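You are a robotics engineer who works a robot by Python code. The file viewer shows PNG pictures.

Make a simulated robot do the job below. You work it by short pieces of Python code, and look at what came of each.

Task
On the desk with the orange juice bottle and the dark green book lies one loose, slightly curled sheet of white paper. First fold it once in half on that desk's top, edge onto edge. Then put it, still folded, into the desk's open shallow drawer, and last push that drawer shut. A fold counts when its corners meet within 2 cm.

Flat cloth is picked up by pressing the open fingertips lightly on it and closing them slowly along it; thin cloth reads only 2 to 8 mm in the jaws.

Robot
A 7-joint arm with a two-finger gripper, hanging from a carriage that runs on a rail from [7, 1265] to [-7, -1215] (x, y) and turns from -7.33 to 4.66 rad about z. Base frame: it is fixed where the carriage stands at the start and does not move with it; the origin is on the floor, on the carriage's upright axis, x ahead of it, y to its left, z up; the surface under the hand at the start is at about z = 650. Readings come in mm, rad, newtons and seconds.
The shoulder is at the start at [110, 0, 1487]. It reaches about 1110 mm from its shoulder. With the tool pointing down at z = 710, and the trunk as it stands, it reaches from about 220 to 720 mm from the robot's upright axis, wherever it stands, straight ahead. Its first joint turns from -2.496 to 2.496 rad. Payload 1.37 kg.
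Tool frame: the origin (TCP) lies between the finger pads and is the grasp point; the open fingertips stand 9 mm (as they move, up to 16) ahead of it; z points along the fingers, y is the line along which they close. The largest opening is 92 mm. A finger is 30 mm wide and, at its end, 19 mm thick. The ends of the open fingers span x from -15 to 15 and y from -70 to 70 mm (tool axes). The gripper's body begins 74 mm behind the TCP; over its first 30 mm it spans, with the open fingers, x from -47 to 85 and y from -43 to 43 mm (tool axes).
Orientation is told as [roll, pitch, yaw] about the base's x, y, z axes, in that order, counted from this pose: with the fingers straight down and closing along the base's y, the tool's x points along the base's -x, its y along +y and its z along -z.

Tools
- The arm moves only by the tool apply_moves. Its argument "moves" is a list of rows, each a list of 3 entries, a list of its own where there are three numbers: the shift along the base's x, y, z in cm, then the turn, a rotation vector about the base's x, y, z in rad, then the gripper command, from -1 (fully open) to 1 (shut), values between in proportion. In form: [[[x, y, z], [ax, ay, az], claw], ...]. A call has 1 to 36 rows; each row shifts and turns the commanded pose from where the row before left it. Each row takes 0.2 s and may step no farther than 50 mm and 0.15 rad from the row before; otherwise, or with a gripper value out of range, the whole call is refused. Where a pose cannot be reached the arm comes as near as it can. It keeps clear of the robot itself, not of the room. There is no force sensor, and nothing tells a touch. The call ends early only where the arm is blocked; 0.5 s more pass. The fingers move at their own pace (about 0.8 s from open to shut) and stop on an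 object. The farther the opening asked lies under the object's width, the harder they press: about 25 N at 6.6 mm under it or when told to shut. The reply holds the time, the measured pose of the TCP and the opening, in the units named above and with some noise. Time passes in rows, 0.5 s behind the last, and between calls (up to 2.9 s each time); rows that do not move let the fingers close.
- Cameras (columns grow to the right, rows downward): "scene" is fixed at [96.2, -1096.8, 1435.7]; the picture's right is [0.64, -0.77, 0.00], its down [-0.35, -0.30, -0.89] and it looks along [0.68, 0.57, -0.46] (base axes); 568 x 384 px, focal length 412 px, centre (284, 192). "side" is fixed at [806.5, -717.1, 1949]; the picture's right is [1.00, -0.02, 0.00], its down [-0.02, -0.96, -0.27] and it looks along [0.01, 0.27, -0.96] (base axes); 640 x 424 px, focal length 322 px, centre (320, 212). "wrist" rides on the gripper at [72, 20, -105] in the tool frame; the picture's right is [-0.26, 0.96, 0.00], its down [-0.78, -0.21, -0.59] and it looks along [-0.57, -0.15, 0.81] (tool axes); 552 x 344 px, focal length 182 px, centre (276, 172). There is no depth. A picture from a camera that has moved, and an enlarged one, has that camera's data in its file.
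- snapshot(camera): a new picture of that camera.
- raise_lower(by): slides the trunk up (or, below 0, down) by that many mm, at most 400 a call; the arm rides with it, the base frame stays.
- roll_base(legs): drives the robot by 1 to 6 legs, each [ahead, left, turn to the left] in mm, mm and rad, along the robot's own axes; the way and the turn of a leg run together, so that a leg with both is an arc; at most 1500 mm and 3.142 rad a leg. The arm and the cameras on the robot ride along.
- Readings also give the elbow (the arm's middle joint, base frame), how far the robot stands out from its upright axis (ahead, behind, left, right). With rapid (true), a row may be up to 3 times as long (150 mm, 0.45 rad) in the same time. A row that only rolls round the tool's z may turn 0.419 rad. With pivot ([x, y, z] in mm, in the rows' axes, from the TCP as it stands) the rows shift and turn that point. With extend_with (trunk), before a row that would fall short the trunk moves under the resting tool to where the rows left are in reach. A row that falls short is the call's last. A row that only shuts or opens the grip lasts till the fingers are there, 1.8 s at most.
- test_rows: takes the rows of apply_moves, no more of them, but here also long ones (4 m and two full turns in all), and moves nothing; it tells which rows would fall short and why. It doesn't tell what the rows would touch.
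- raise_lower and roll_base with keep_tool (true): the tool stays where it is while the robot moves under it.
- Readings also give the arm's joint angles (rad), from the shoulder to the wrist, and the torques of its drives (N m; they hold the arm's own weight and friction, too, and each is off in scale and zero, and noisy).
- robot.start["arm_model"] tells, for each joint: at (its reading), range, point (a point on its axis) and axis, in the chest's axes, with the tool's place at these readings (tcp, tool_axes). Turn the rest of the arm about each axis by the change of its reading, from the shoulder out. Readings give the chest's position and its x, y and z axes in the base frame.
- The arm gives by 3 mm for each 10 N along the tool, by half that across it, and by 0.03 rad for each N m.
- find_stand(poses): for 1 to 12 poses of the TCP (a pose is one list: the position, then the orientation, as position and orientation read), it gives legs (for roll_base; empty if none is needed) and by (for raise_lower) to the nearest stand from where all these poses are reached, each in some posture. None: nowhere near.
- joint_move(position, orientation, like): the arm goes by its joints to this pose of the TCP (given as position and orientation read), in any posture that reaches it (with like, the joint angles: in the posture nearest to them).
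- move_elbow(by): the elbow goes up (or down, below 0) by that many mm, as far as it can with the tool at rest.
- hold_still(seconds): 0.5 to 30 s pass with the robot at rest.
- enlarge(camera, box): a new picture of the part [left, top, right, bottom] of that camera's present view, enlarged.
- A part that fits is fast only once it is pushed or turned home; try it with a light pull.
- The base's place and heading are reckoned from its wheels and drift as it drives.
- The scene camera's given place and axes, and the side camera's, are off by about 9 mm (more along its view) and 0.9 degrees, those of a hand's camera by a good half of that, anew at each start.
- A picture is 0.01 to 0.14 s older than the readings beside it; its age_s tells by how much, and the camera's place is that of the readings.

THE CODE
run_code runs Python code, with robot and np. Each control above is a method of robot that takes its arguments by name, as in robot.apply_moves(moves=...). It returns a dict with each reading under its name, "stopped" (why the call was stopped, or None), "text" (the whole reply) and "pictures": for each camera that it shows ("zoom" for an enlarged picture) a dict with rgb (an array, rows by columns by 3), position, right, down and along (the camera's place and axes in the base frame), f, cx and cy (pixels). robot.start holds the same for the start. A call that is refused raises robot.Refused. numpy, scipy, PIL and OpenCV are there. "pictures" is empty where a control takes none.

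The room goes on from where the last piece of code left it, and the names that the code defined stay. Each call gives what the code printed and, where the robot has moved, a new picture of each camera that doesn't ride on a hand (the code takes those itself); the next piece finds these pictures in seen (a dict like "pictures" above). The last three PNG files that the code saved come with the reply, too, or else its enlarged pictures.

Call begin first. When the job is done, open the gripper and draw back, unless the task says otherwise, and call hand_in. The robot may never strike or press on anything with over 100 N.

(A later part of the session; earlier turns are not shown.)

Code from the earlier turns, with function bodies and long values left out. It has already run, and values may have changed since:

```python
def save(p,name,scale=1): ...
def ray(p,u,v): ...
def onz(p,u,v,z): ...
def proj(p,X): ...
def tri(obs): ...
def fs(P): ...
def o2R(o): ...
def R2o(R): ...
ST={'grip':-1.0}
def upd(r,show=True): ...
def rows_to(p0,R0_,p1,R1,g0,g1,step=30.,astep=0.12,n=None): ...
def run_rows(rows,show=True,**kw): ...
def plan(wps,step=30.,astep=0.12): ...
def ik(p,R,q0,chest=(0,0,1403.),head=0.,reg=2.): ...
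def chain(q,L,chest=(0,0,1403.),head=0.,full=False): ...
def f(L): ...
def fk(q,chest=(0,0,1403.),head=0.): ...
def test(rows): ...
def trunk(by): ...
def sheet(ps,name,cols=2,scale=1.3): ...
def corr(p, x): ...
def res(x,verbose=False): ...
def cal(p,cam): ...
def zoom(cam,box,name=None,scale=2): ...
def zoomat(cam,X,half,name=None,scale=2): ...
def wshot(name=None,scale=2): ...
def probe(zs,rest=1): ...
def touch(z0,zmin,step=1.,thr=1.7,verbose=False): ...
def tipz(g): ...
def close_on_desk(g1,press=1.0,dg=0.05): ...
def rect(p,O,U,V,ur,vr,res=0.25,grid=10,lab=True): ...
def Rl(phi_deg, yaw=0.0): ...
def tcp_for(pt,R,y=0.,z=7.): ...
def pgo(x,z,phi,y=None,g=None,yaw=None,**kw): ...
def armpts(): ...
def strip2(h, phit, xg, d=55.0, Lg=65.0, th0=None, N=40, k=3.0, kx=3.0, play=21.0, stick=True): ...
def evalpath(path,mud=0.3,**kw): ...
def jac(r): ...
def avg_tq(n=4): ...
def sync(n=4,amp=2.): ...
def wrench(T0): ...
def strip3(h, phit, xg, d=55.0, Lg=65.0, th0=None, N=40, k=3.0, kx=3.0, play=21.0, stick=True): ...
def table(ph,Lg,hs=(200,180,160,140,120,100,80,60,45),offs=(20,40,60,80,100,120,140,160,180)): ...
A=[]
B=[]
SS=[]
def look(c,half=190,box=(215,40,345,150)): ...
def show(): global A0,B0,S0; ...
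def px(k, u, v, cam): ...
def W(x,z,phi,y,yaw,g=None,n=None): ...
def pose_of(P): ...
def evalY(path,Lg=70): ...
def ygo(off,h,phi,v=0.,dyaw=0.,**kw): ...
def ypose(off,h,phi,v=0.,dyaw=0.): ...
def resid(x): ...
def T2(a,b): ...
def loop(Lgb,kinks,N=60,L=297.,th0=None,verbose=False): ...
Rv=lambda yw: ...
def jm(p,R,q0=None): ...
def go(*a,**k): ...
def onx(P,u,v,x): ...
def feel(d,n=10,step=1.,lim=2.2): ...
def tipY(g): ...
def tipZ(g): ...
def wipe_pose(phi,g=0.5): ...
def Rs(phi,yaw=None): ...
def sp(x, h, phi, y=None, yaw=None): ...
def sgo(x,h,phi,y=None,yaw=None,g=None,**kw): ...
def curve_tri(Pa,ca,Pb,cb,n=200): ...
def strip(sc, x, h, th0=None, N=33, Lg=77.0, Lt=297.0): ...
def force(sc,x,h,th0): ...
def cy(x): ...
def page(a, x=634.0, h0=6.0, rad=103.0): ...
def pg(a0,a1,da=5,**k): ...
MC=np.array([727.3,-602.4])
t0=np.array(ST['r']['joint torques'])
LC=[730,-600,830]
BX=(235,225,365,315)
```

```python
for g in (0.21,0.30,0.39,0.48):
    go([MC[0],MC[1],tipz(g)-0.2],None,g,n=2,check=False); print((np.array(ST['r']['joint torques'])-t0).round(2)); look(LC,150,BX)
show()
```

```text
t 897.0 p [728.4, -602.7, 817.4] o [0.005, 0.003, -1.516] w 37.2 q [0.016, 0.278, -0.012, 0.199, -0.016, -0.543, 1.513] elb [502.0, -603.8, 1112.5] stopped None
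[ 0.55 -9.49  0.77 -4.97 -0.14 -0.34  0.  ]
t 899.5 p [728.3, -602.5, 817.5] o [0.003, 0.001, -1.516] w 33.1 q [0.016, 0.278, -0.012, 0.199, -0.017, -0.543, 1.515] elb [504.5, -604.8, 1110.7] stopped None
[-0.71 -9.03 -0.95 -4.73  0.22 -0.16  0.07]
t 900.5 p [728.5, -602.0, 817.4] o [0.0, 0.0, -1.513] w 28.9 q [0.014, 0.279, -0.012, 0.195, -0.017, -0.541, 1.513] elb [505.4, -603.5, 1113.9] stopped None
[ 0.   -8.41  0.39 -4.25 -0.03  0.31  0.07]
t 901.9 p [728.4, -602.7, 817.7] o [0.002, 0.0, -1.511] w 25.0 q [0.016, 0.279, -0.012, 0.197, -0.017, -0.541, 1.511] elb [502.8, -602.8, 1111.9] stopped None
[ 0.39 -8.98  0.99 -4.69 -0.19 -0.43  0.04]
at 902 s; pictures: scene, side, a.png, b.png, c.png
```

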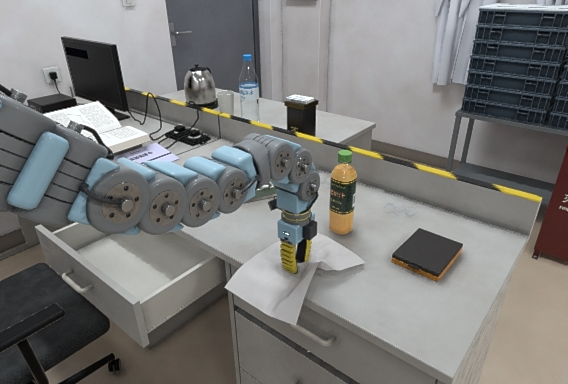

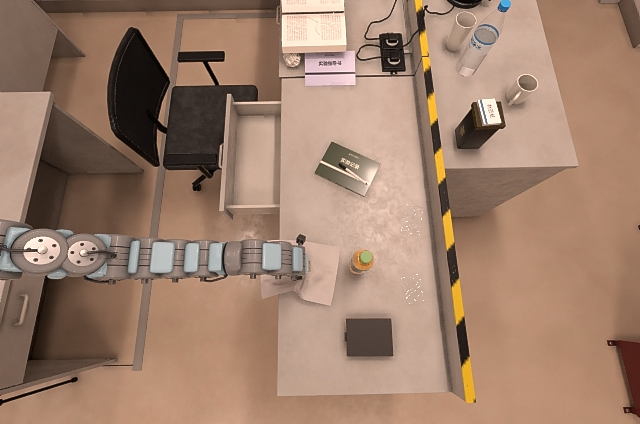

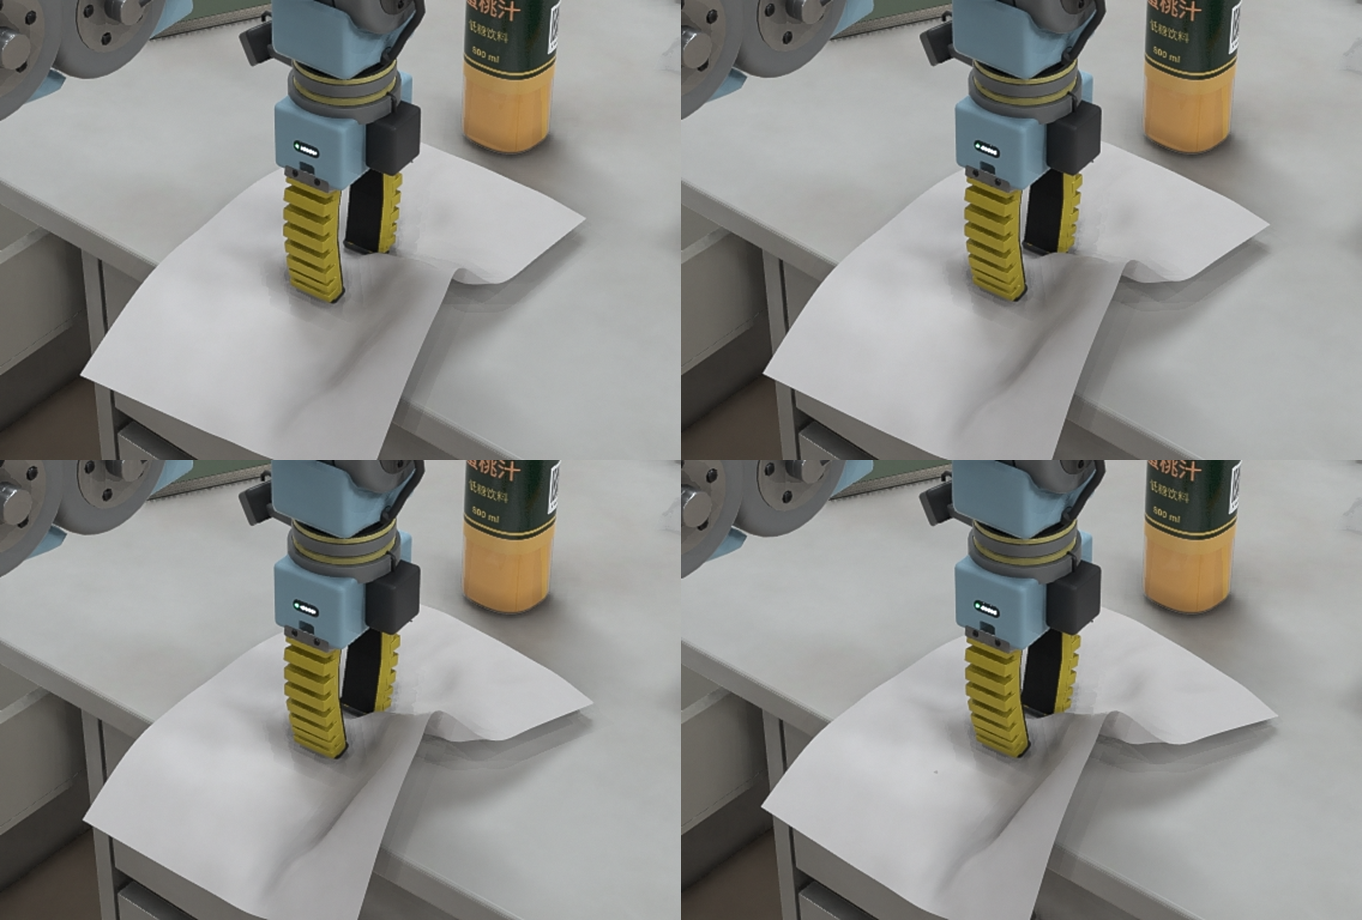

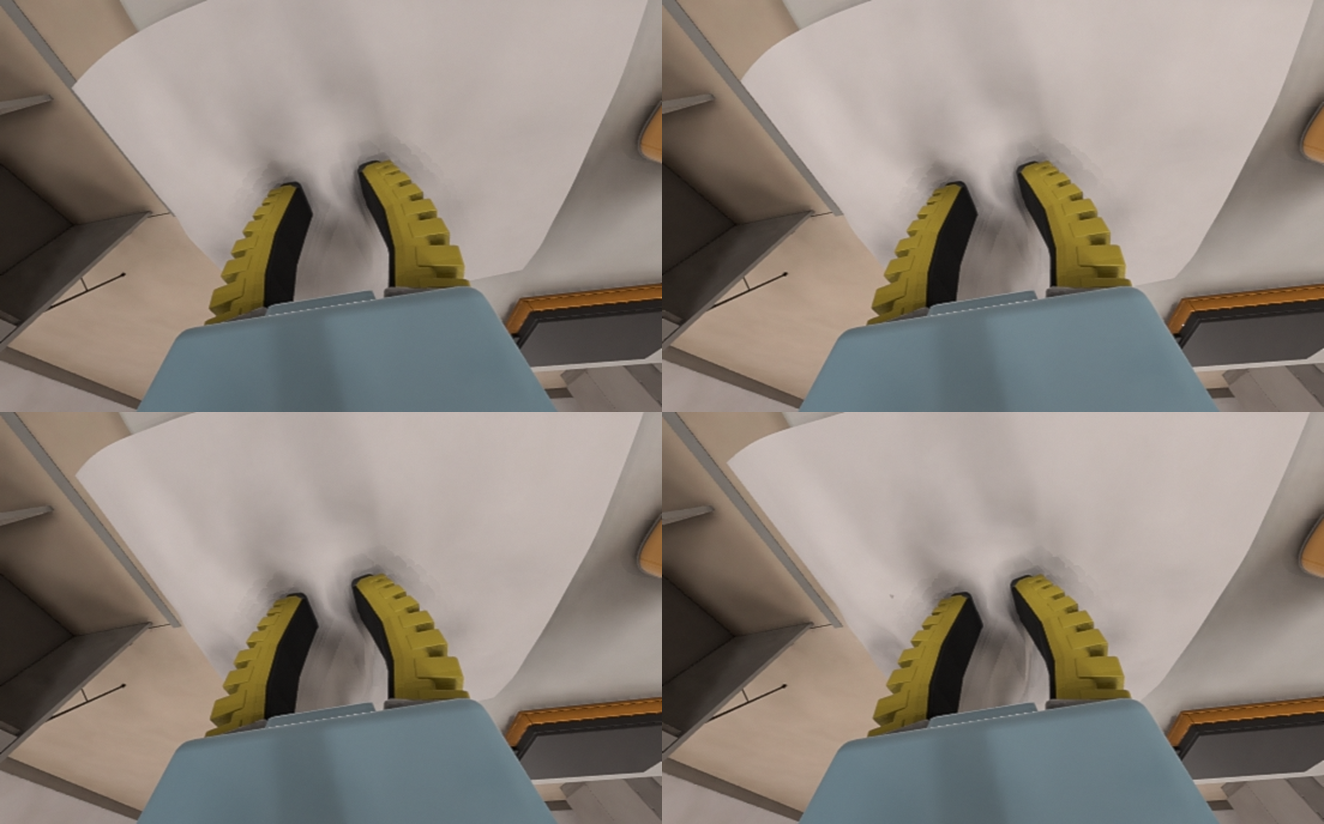

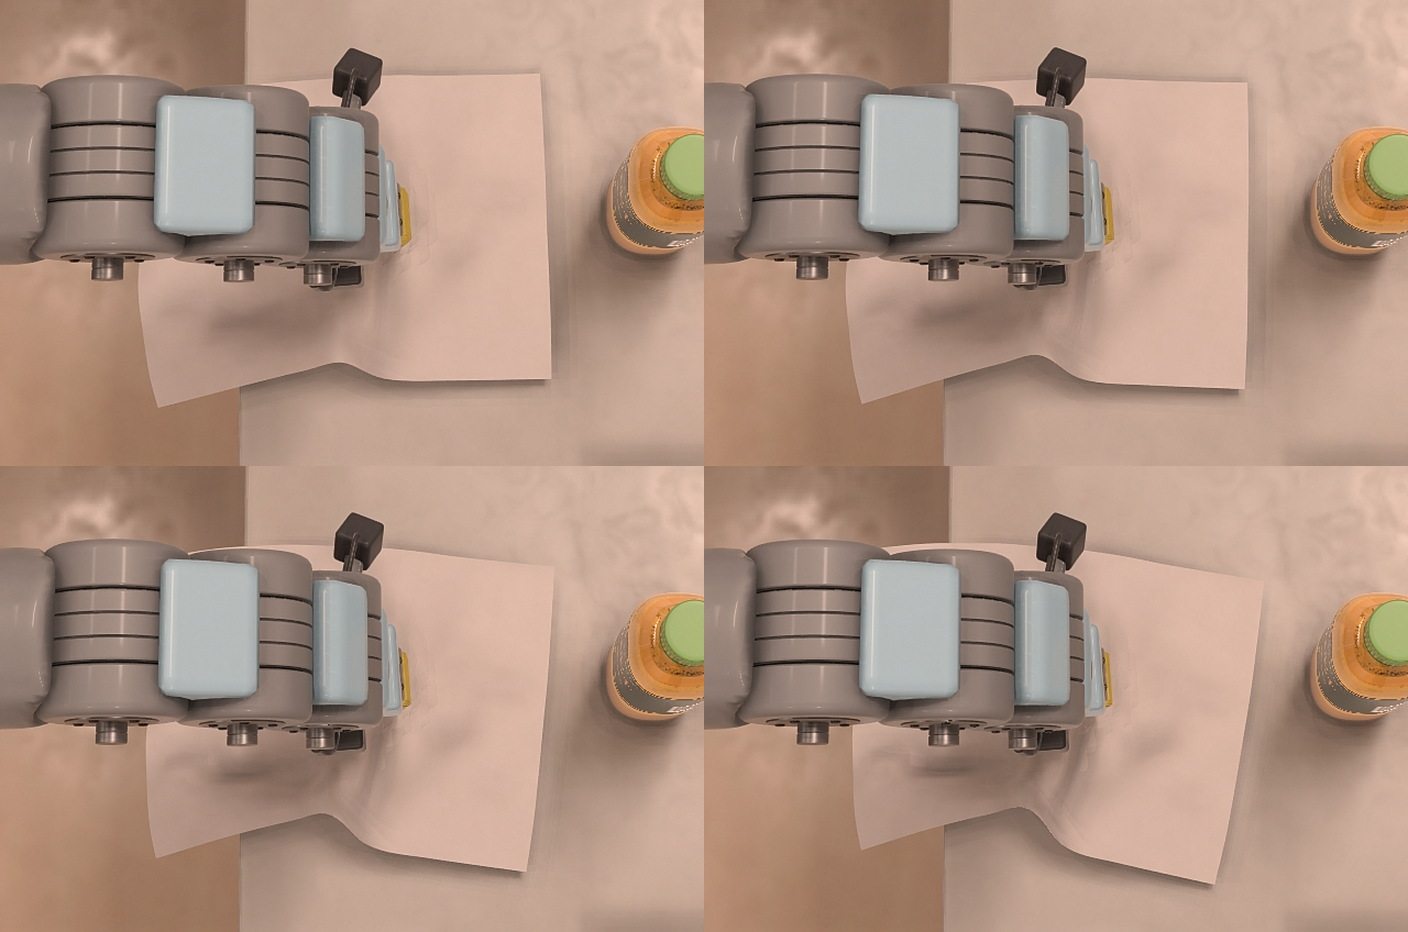

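```python
for g in (0.3,0.1,-0.1):
    go([MC[0],MC[1],tipz(g)+1.2],None,g,n=2,check=False,show=False)
go([MC[0],MC[1],822],n=2,show=False); go([MC[0],MC[1],850],step=8.)
z1=zoomat('scene',LC,170,'a.png'); z2=zoom('side',BX,'b.png'); w=wshot('c.png')
```

```text
t 908.1 p [726.6, -605.6, 849.9] o [0.0, -0.004, -1.514] w 51.1 q [0.01, 0.267, -0.012, 0.244, -0.023, -0.592, 1.511] elb [498.7, -604.2, 1120.0] stopped None
at 908 s; pictures: scene, side, a.png, b.png, c.png
```

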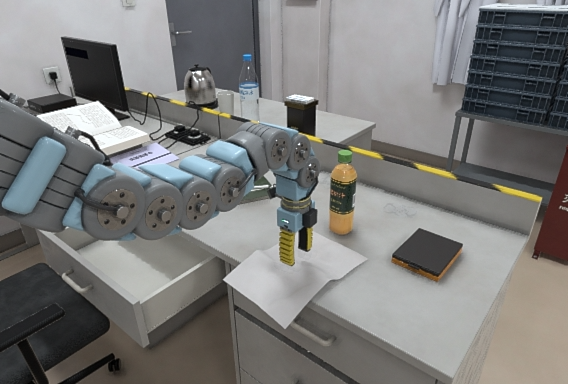

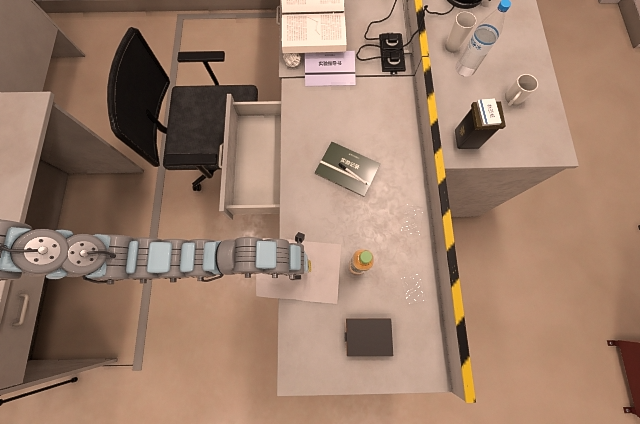

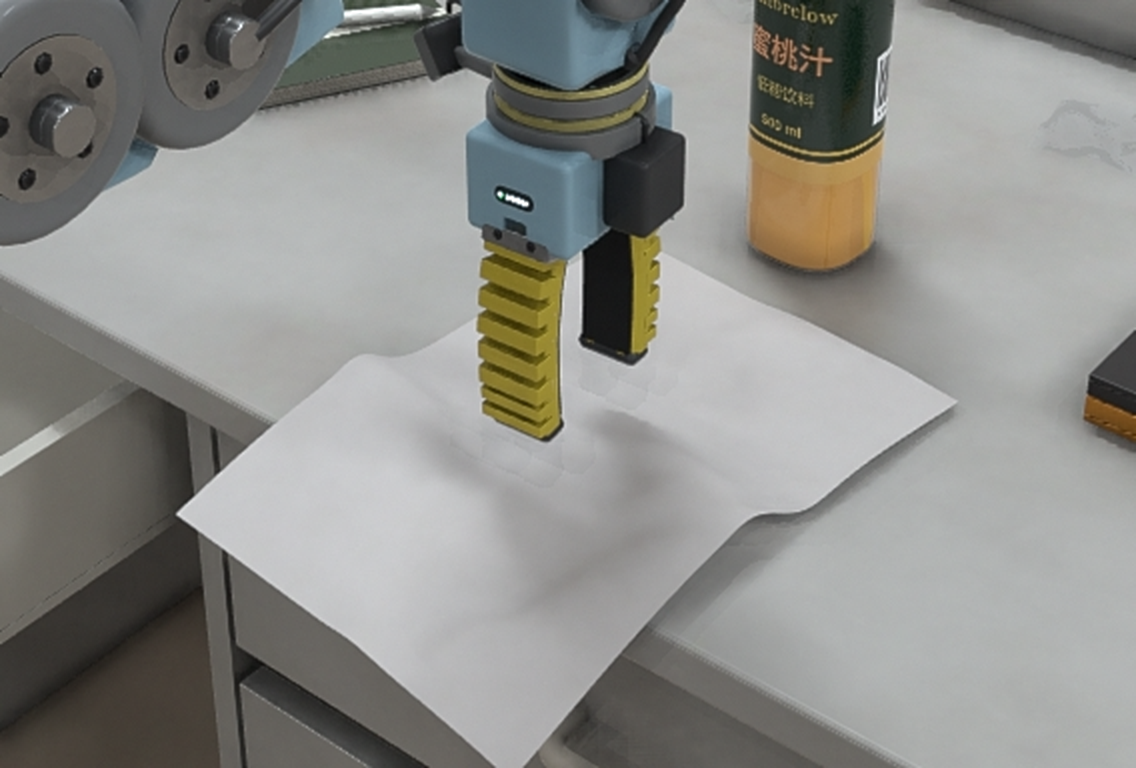

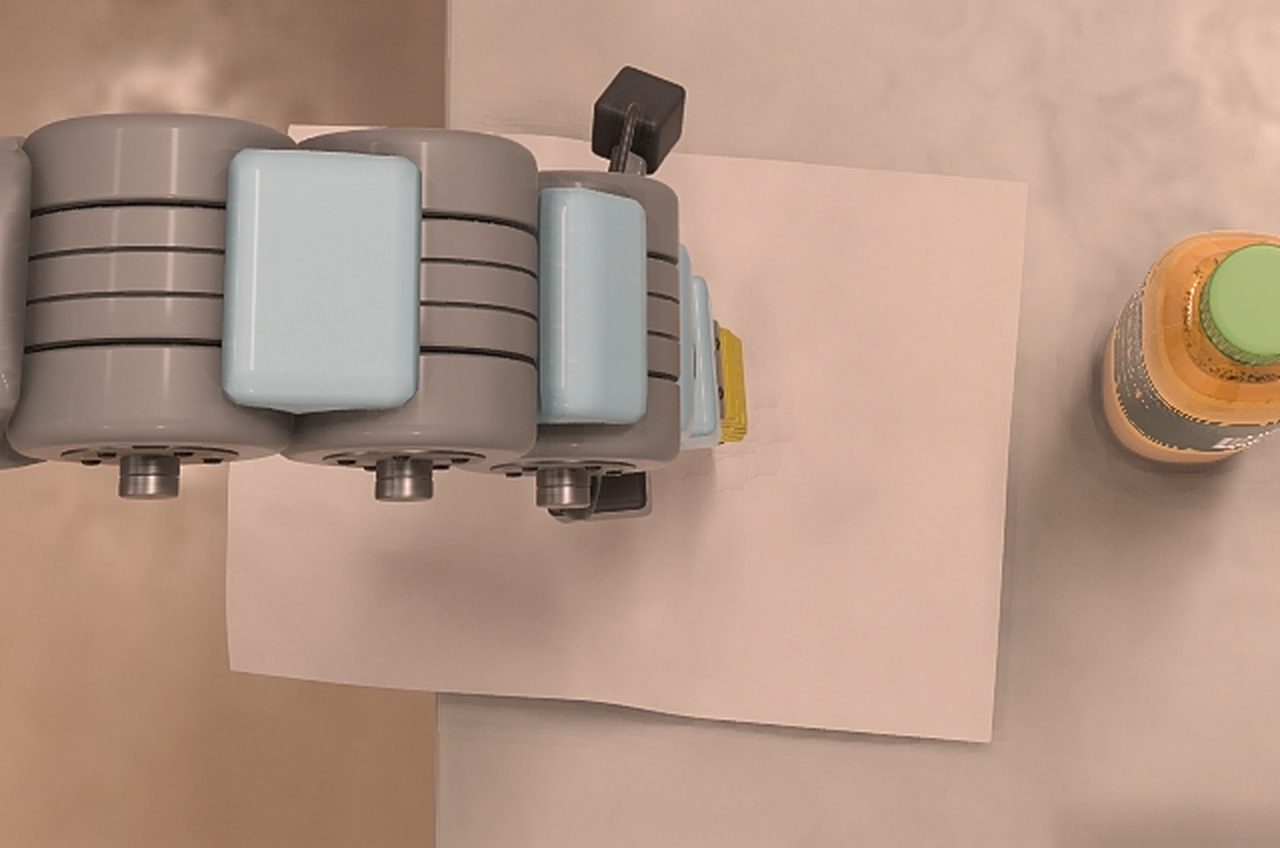

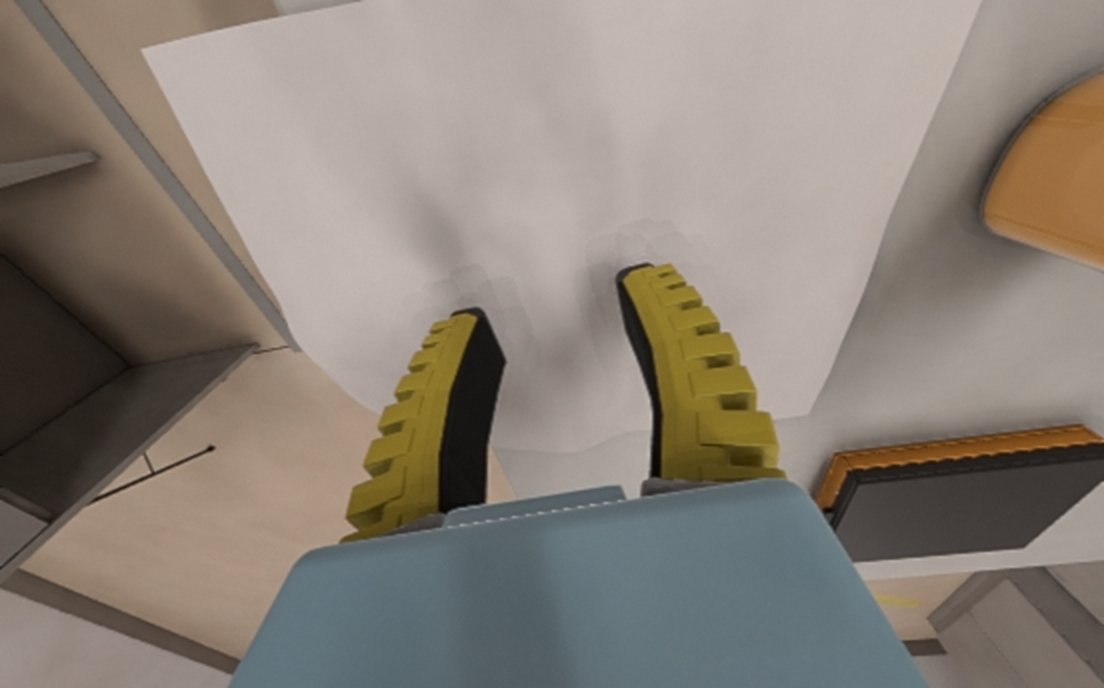

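```python
go([640,-560,960],Rl(15,0),step=25.)
z1=zoomat('scene',[725,-610,800],170,'a.png'); z2=zoom('side',(235,225,365,315),'b.png'); w=wshot('c.png')
```

```text
t 910.2 p [643.5, -560.8, 960.5] o [0.263, -0.002, -1.564] w 51.1 q [0.016, 0.126, -0.309, 0.51, -0.703, -0.686, 1.248] elb [380.4, -490.6, 1119.3] stopped None
at 910 s; pictures: scene, side, a.png, b.png, c.png
```

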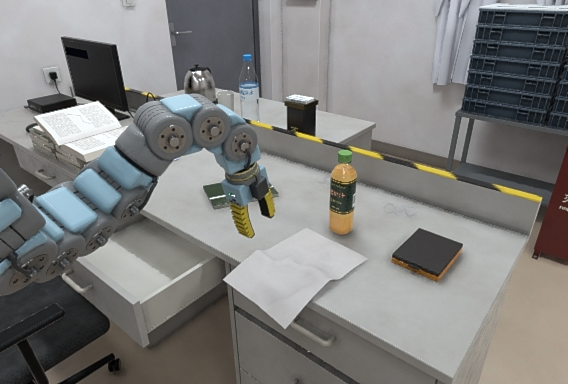

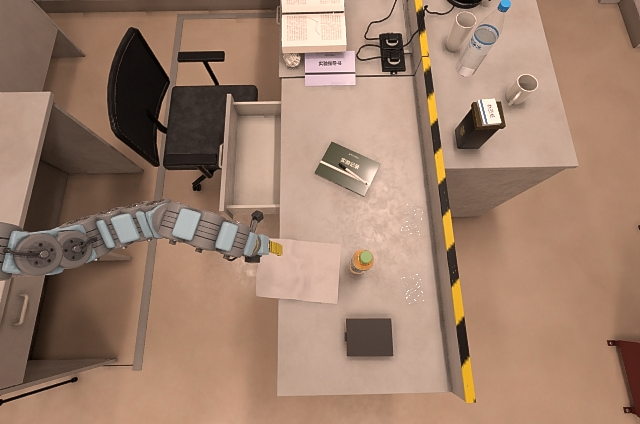

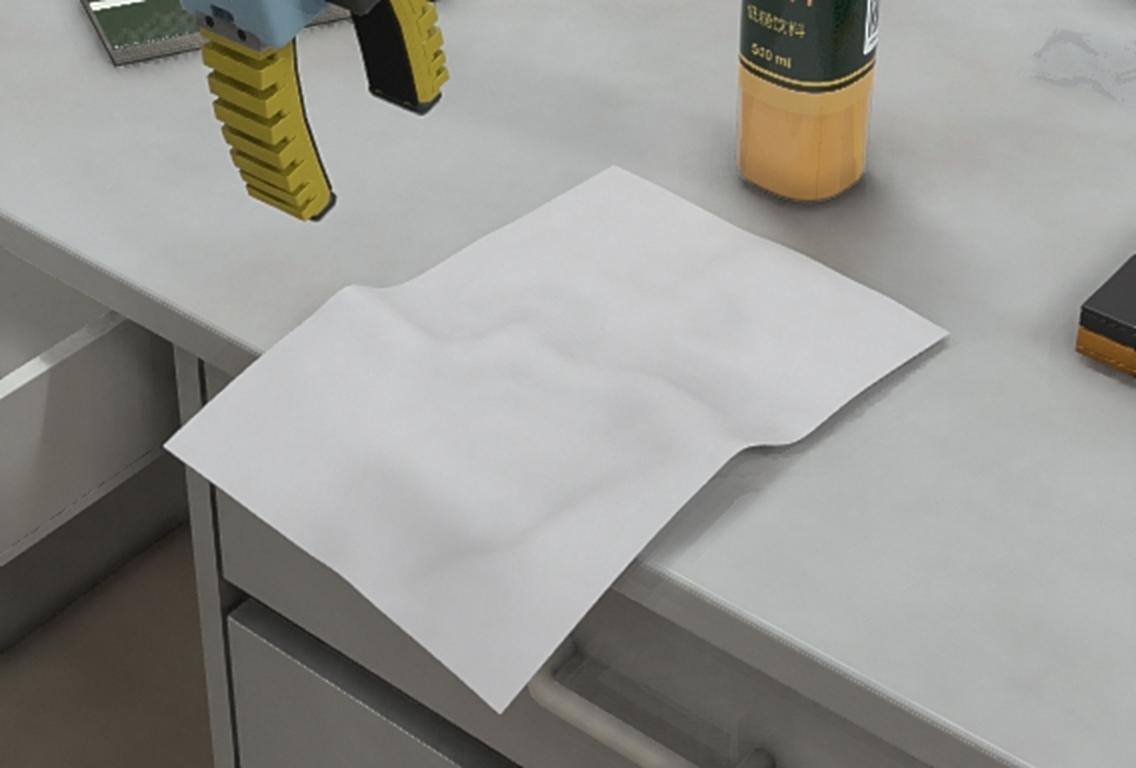

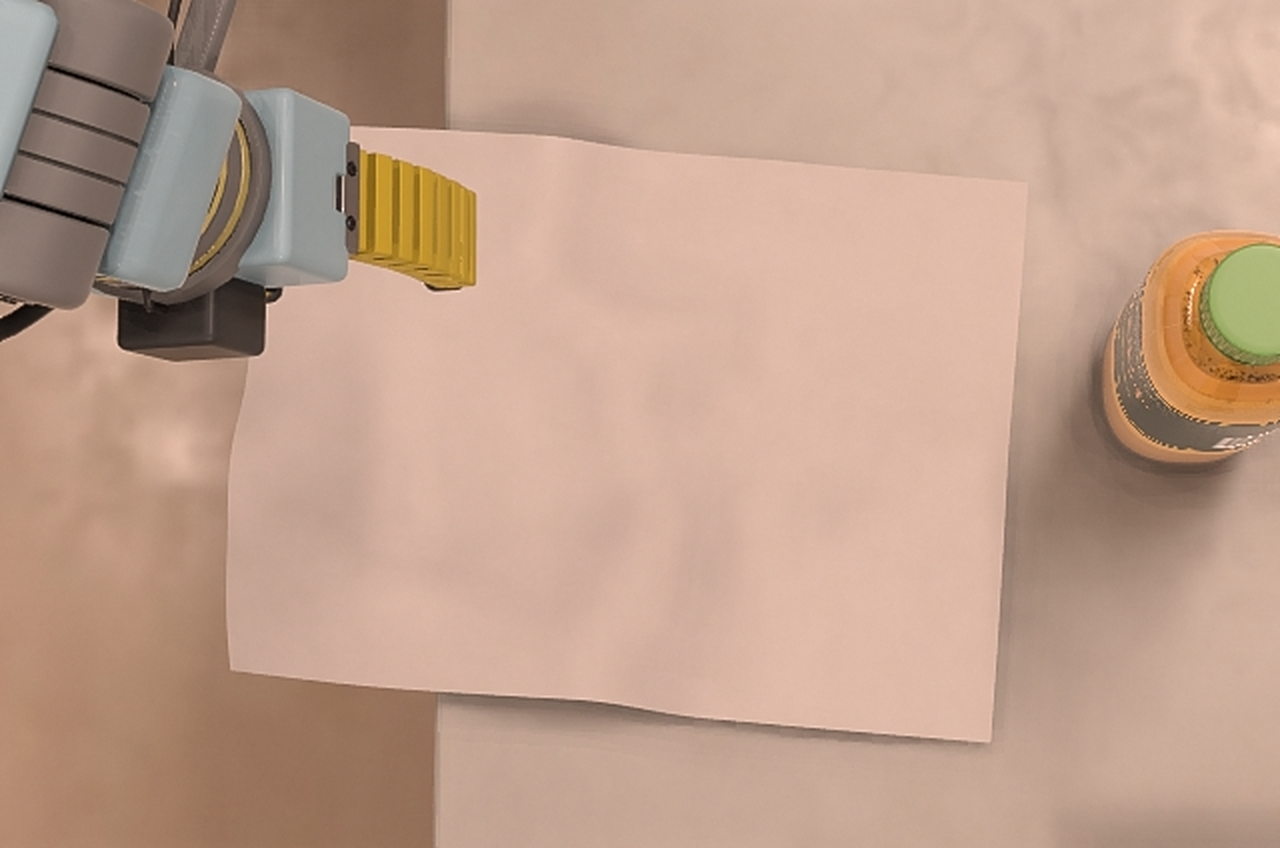

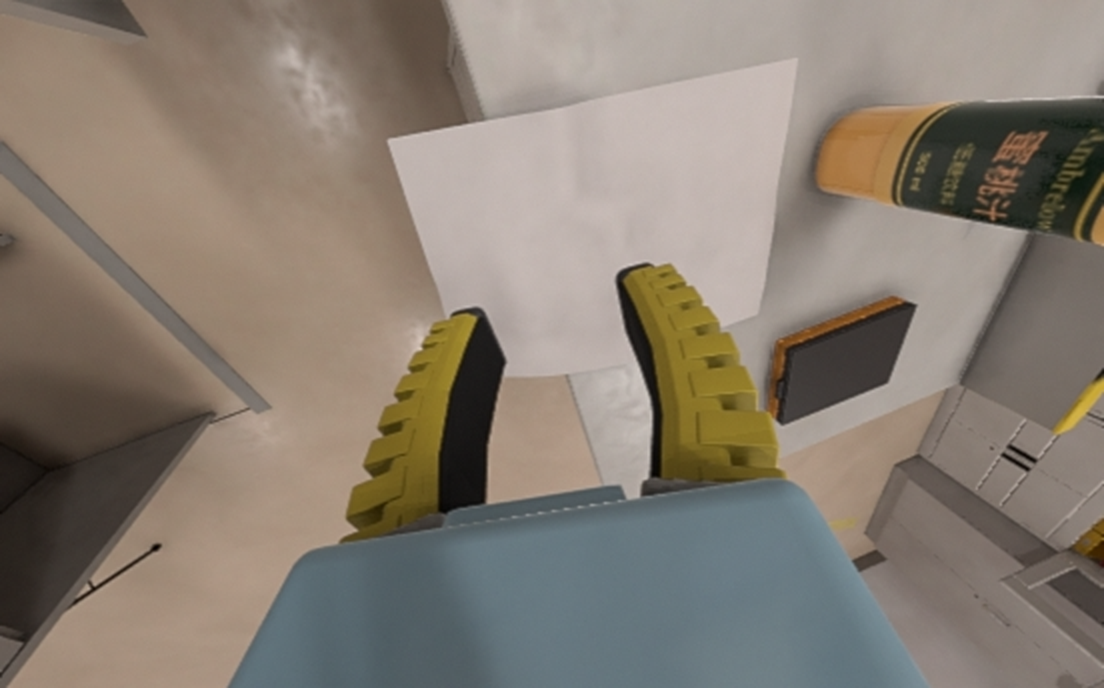

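```python
C4=[T2((615,166),(1028,183)),T2((949,334),(991,743)),T2((500,714),(231,670)),T2((163,446),(289,125))]
for c in C4: print(c)
EL=curve_tri(z1,[(163,446),(255,362),(345,287),(385,288),(430,268),(475,240),(615,166)],z2,[(289,125),(370,127),(450,130),(550,136),(600,143),(660,151),(760,160),(900,172),(1028,183)]); print(EL.round(1))
ER=curve_tri(z1,[(500,714),(630,567),(735,455),(755,447),(795,443),(850,400),(949,334)],z2,[(231,670),(330,681),(440,691),(530,697),(590,700),(640,707),(700,717),(850,731),(991,743)]); print(ER.round(1))
MM=[]
for E in (EL,ER):
    s=np.r_[0,np.cumsum(np.linalg.norm(np.diff(E[:,:3],axis=0),axis=1))]; m=[np.interp(s[-1]/2,s,E[:,i]).round(1) for i in range(3)]; print(s.round(1),m); MM.append(m)
MM=np.array(MM); print(MM.mean(0), np.arctan2(MM[1,0]-MM[0,0],MM[0,1]-MM[1,1]))
```

```text
(array([ 882.7, -518.5,  798. ]), array([0.6, 0.6]))
(array([ 859.9, -724.5,  801.3]), array([0.1, 0.1]))
(array([ 576.6, -691.2,  773.8]), array([0.2, 0.2]))
(array([ 595.7, -485.7,  785.1]), array([0.2, 0.2]))
[[ 595.7 -485.7  785.1    0.4]
 [ 628.6 -488.8  794.3    0.4]
 [ 661.1 -493.1  804.9    0.2]
 [ 700.4 -498.5  815.7    0.2]
 [ 718.7 -499.9  806.2    0.2]
 [ 741.3 -502.4  800.5    0.2]
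 [ 779.7 -507.   800.5    0. ]
 [ 833.3 -512.5  798.6    0.4]
 [ 882.5 -517.9  796.9    0. ]]
[[ 576.6 -691.2  773.8    0.4]
 [ 616.4 -696.4  789.4    0.2]
 [ 659.1 -701.1  804.2    0. ]
 [ 692.9 -704.2  813.4    0.2]
 [ 714.9 -705.8  817.4    0.2]
 [ 732.6 -708.7  811.5    0.2]
 [ 753.9 -712.6  803.7    0. ]
 [ 808.6 -719.1  804.6    0.4]
 [ 859.9 -724.5  801.3    0.2]]
[  0.   34.3  68.8 109.9 130.5 154.  192.7 246.6 296.1] [np.float64(735.6), np.float64(-501.8), np.float64(801.9)]
[  0.   43.1  88.5 123.7 146.1 165.  188.  243.1 294.8] [np.float64(716.1), np.float64(-706.0), np.float64(817.0)]
[ 725.85 -603.9   809.45] -0.0952059122903219
at 910 s; pictures: none, as the robot has not moved
```

```python
YS=-0.112; MC=np.array([730.,-569.])
go([MC[0],MC[1],900],Rv(YS),-1,step=25.,show=False)
jm([MC[0],MC[1],860],Rv(YS),[0,0.35,0,0.2,0,-0.6,1.57]); sync()
go([MC[0],MC[1],828],Rv(YS),step=12.,show=False); go([MC[0],MC[1],815],step=4.)
t0=np.array(ST['r']['joint torques'])
for z in (813,812,811,810.3):
    go([MC[0],MC[1],z],n=1,show=False,check=False); print(z,ST['p'],(np.array(ST['r']['joint torques'])-t0).round(2))
LC=[728,-600,825]
look(LC,160,BX)
for gs in ((-0.92,-0.84),(-0.76,-0.68),(-0.6,-0.52)):
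    for g in gs: go([MC[0],MC[1],tipz(g)+0.4],None,g,n=2,check=False,show=False)
    print(ST['p'],ST['r']['width'],(np.array(ST['r']['joint torques'])-t0).round(2)); look(LC,160,BX)
show()
```

```text
like [-0.03  0.27 -0.02  0.25 -0.03 -0.61  1.73] 0.0
t 914.4 p [730.9, -569.4, 860.1] o [0.002, 0.003, -1.688] w 92.3 q [0.358, 0.274, -0.311, 0.223, -0.417, -0.599, 1.707] elb [501.2, -575.1, 1126.2] stopped None
sync [-1.075  0.425 -0.525] [0.597 0.377 1.021] [ 0.001 -0.001 -0.   ]
t 918.5 p [729.6, -569.2, 814.3] o [-0.004, -0.004, -1.678] w 92.3 q [0.351, 0.295, -0.274, 0.152, -0.339, -0.524, 1.763] elb [509.5, -587.6, 1120.8] stopped None
813 [ 730.6 -568.5  812.5] [-0.21 -1.63 -0.07 -0.33 -0.01 -0.16  0.01]
812 [ 730.  -568.7  813.1] [-0.11 -1.24 -0.05  0.14  0.03 -0.08  0.02]
811 [ 730.5 -569.2  811.1] [-0.13 -2.93  0.23 -0.56  0.02 -0.11  0.03]
810.3 [ 730.7 -569.2  811. ] [-0.08 -3.2   0.72 -1.4   0.    0.13  0.01]
[ 730.2 -570.   812.8] 85.2 [ 0.25 -5.73  1.21 -2.88 -0.03  0.12  0.05]
[ 730.6 -568.7  814. ] 77.1 [-0.19 -5.72  1.27 -1.79  0.1  -0.44  0.05]
[ 729.7 -570.2  816.1] 70.5 [-0.14 -7.98  1.47 -4.62  0.1  -1.06  0.02]
at 931 s; pictures: scene, side, a.png, b.png, c.png
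```

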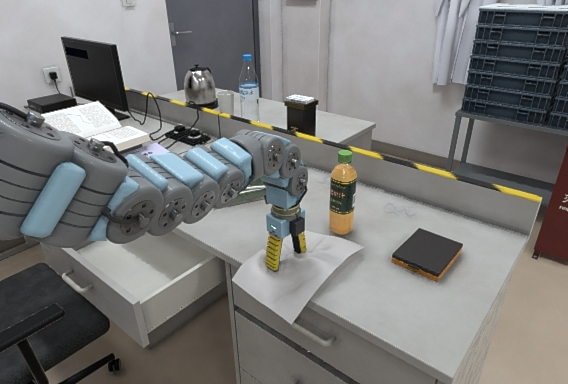

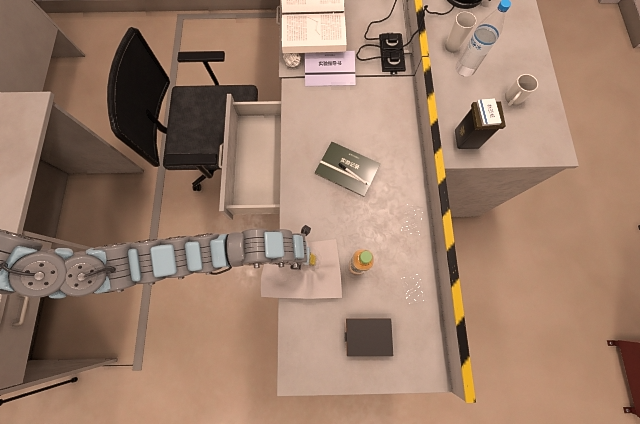

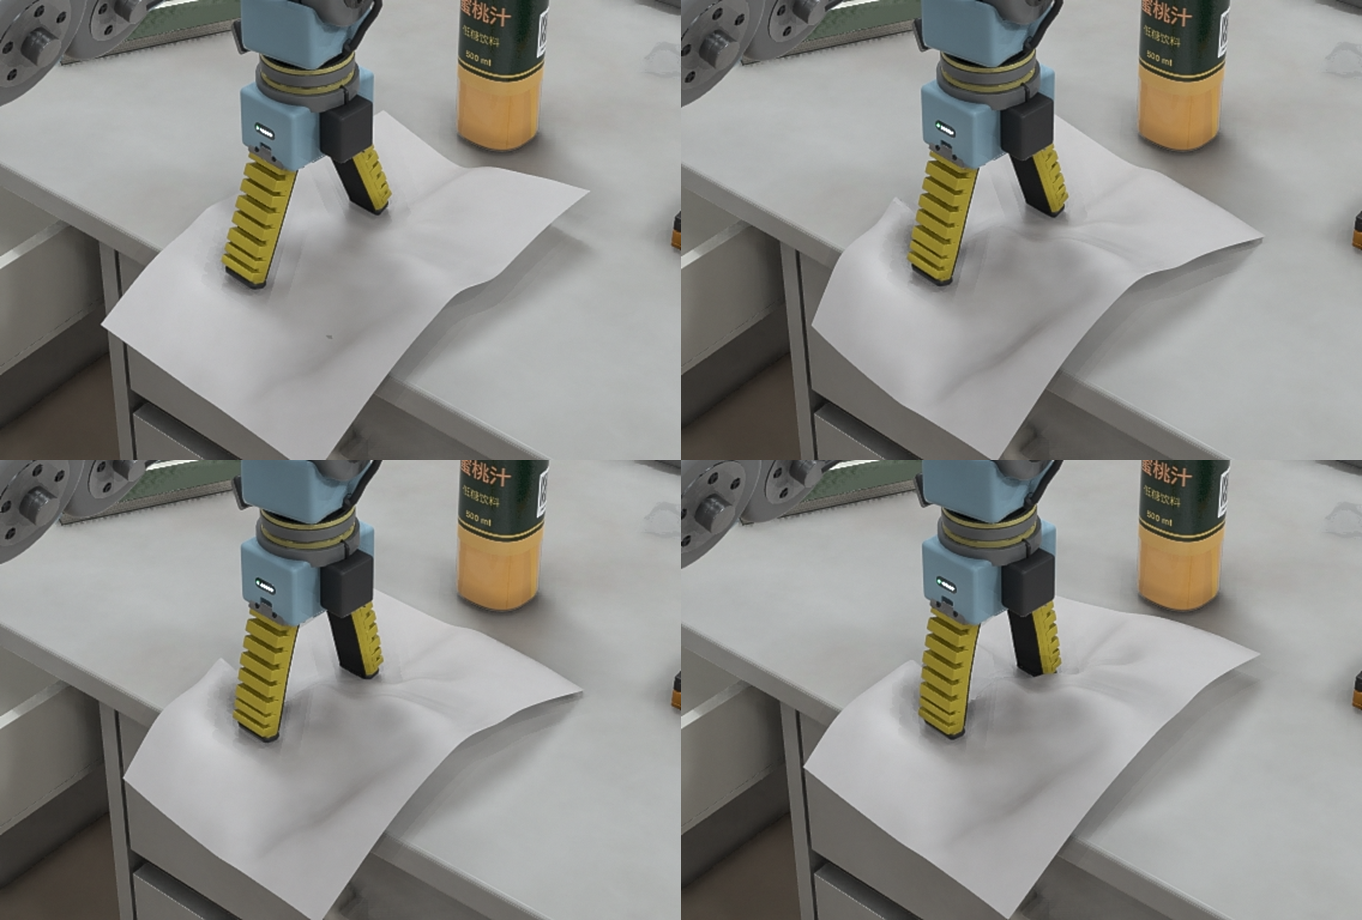

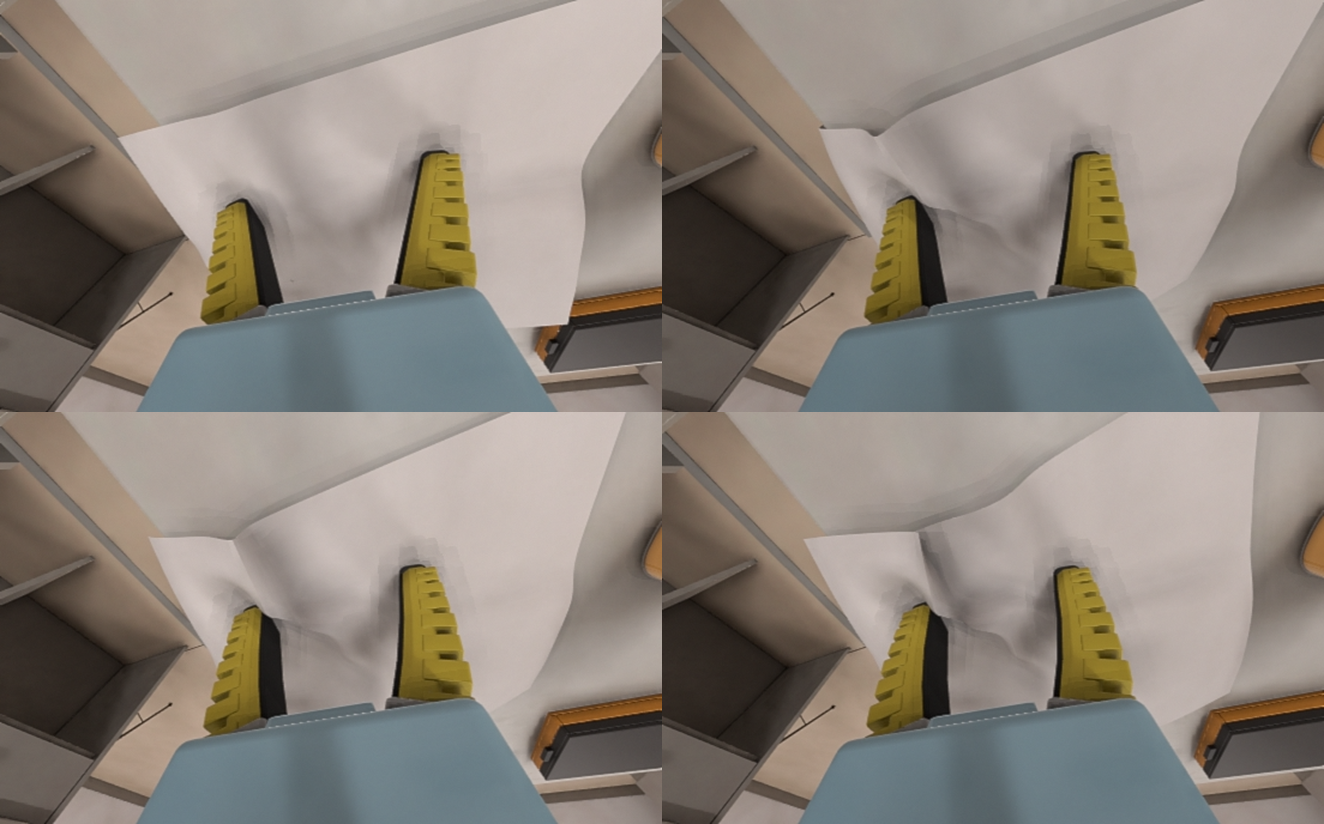

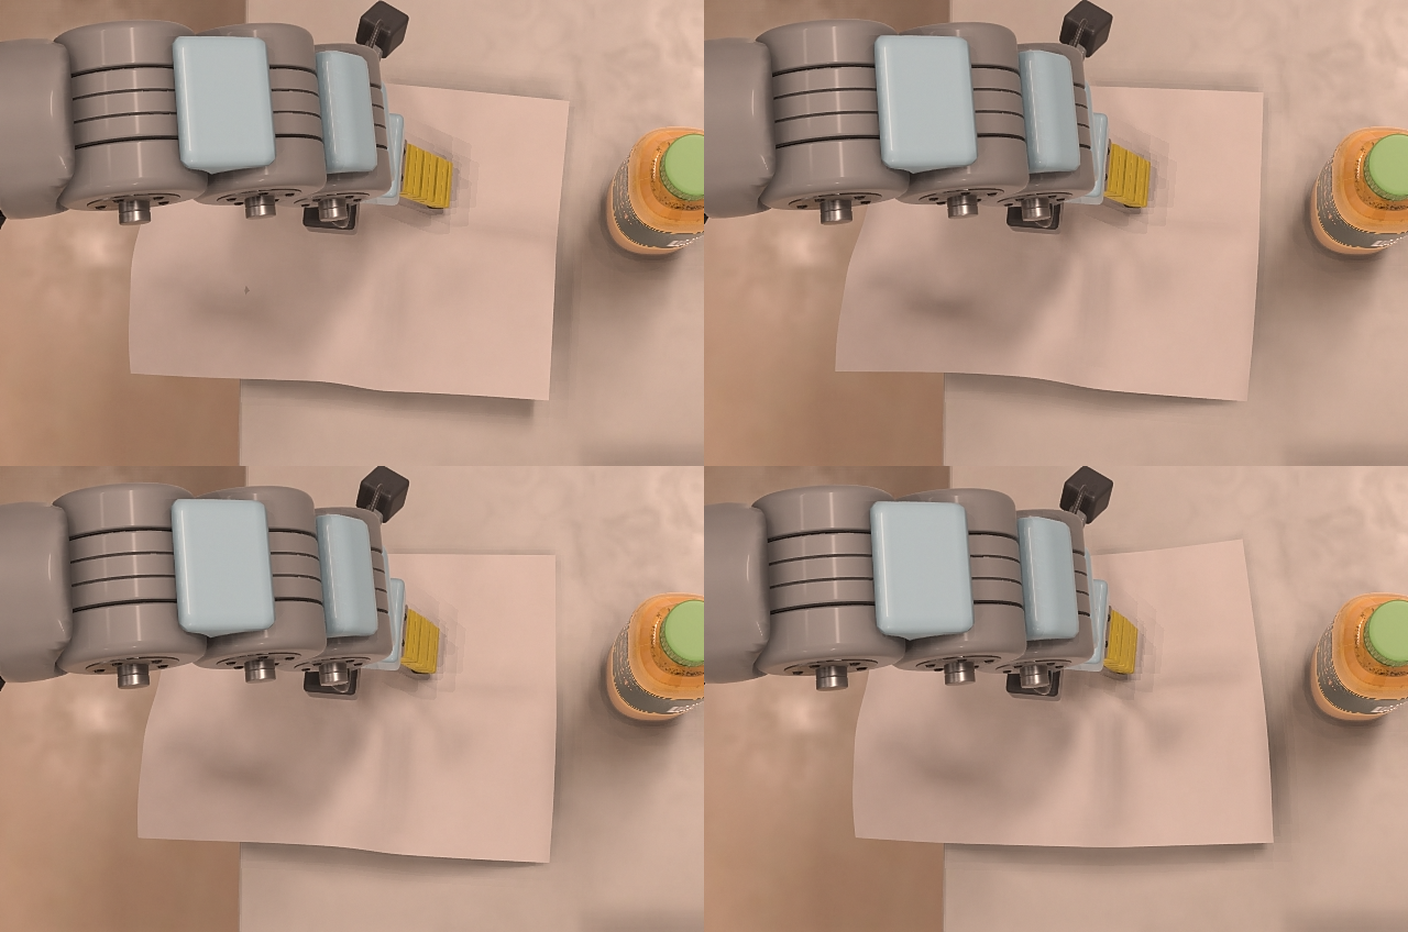

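```python
for g in (-0.7,-0.85,-1):
    go([MC[0],MC[1],tipz(g)+1.5],None,g,n=2,check=False,show=False)
go([MC[0],MC[1],820],n=2,show=False); go([MC[0],MC[1],860],step=8.,show=False)
go([640,-520,980],Rl(15,0),step=25.)
z1=zoomat('scene',[725,-610,800],170,'a.png'); z2=zoom('side',(235,225,365,315),'b.png'); w=wshot('c.png')
```

```text
t 938.7 p [639.7, -519.3, 978.5] o [0.258, -0.004, -1.566] w 92.2 q [0.052, 0.134, -0.513, 0.483, -1.091, -0.634, 1.185] elb [372.5, -435.7, 1163.5] stopped None
at 939 s; pictures: scene, side, a.png, b.png, c.png
```

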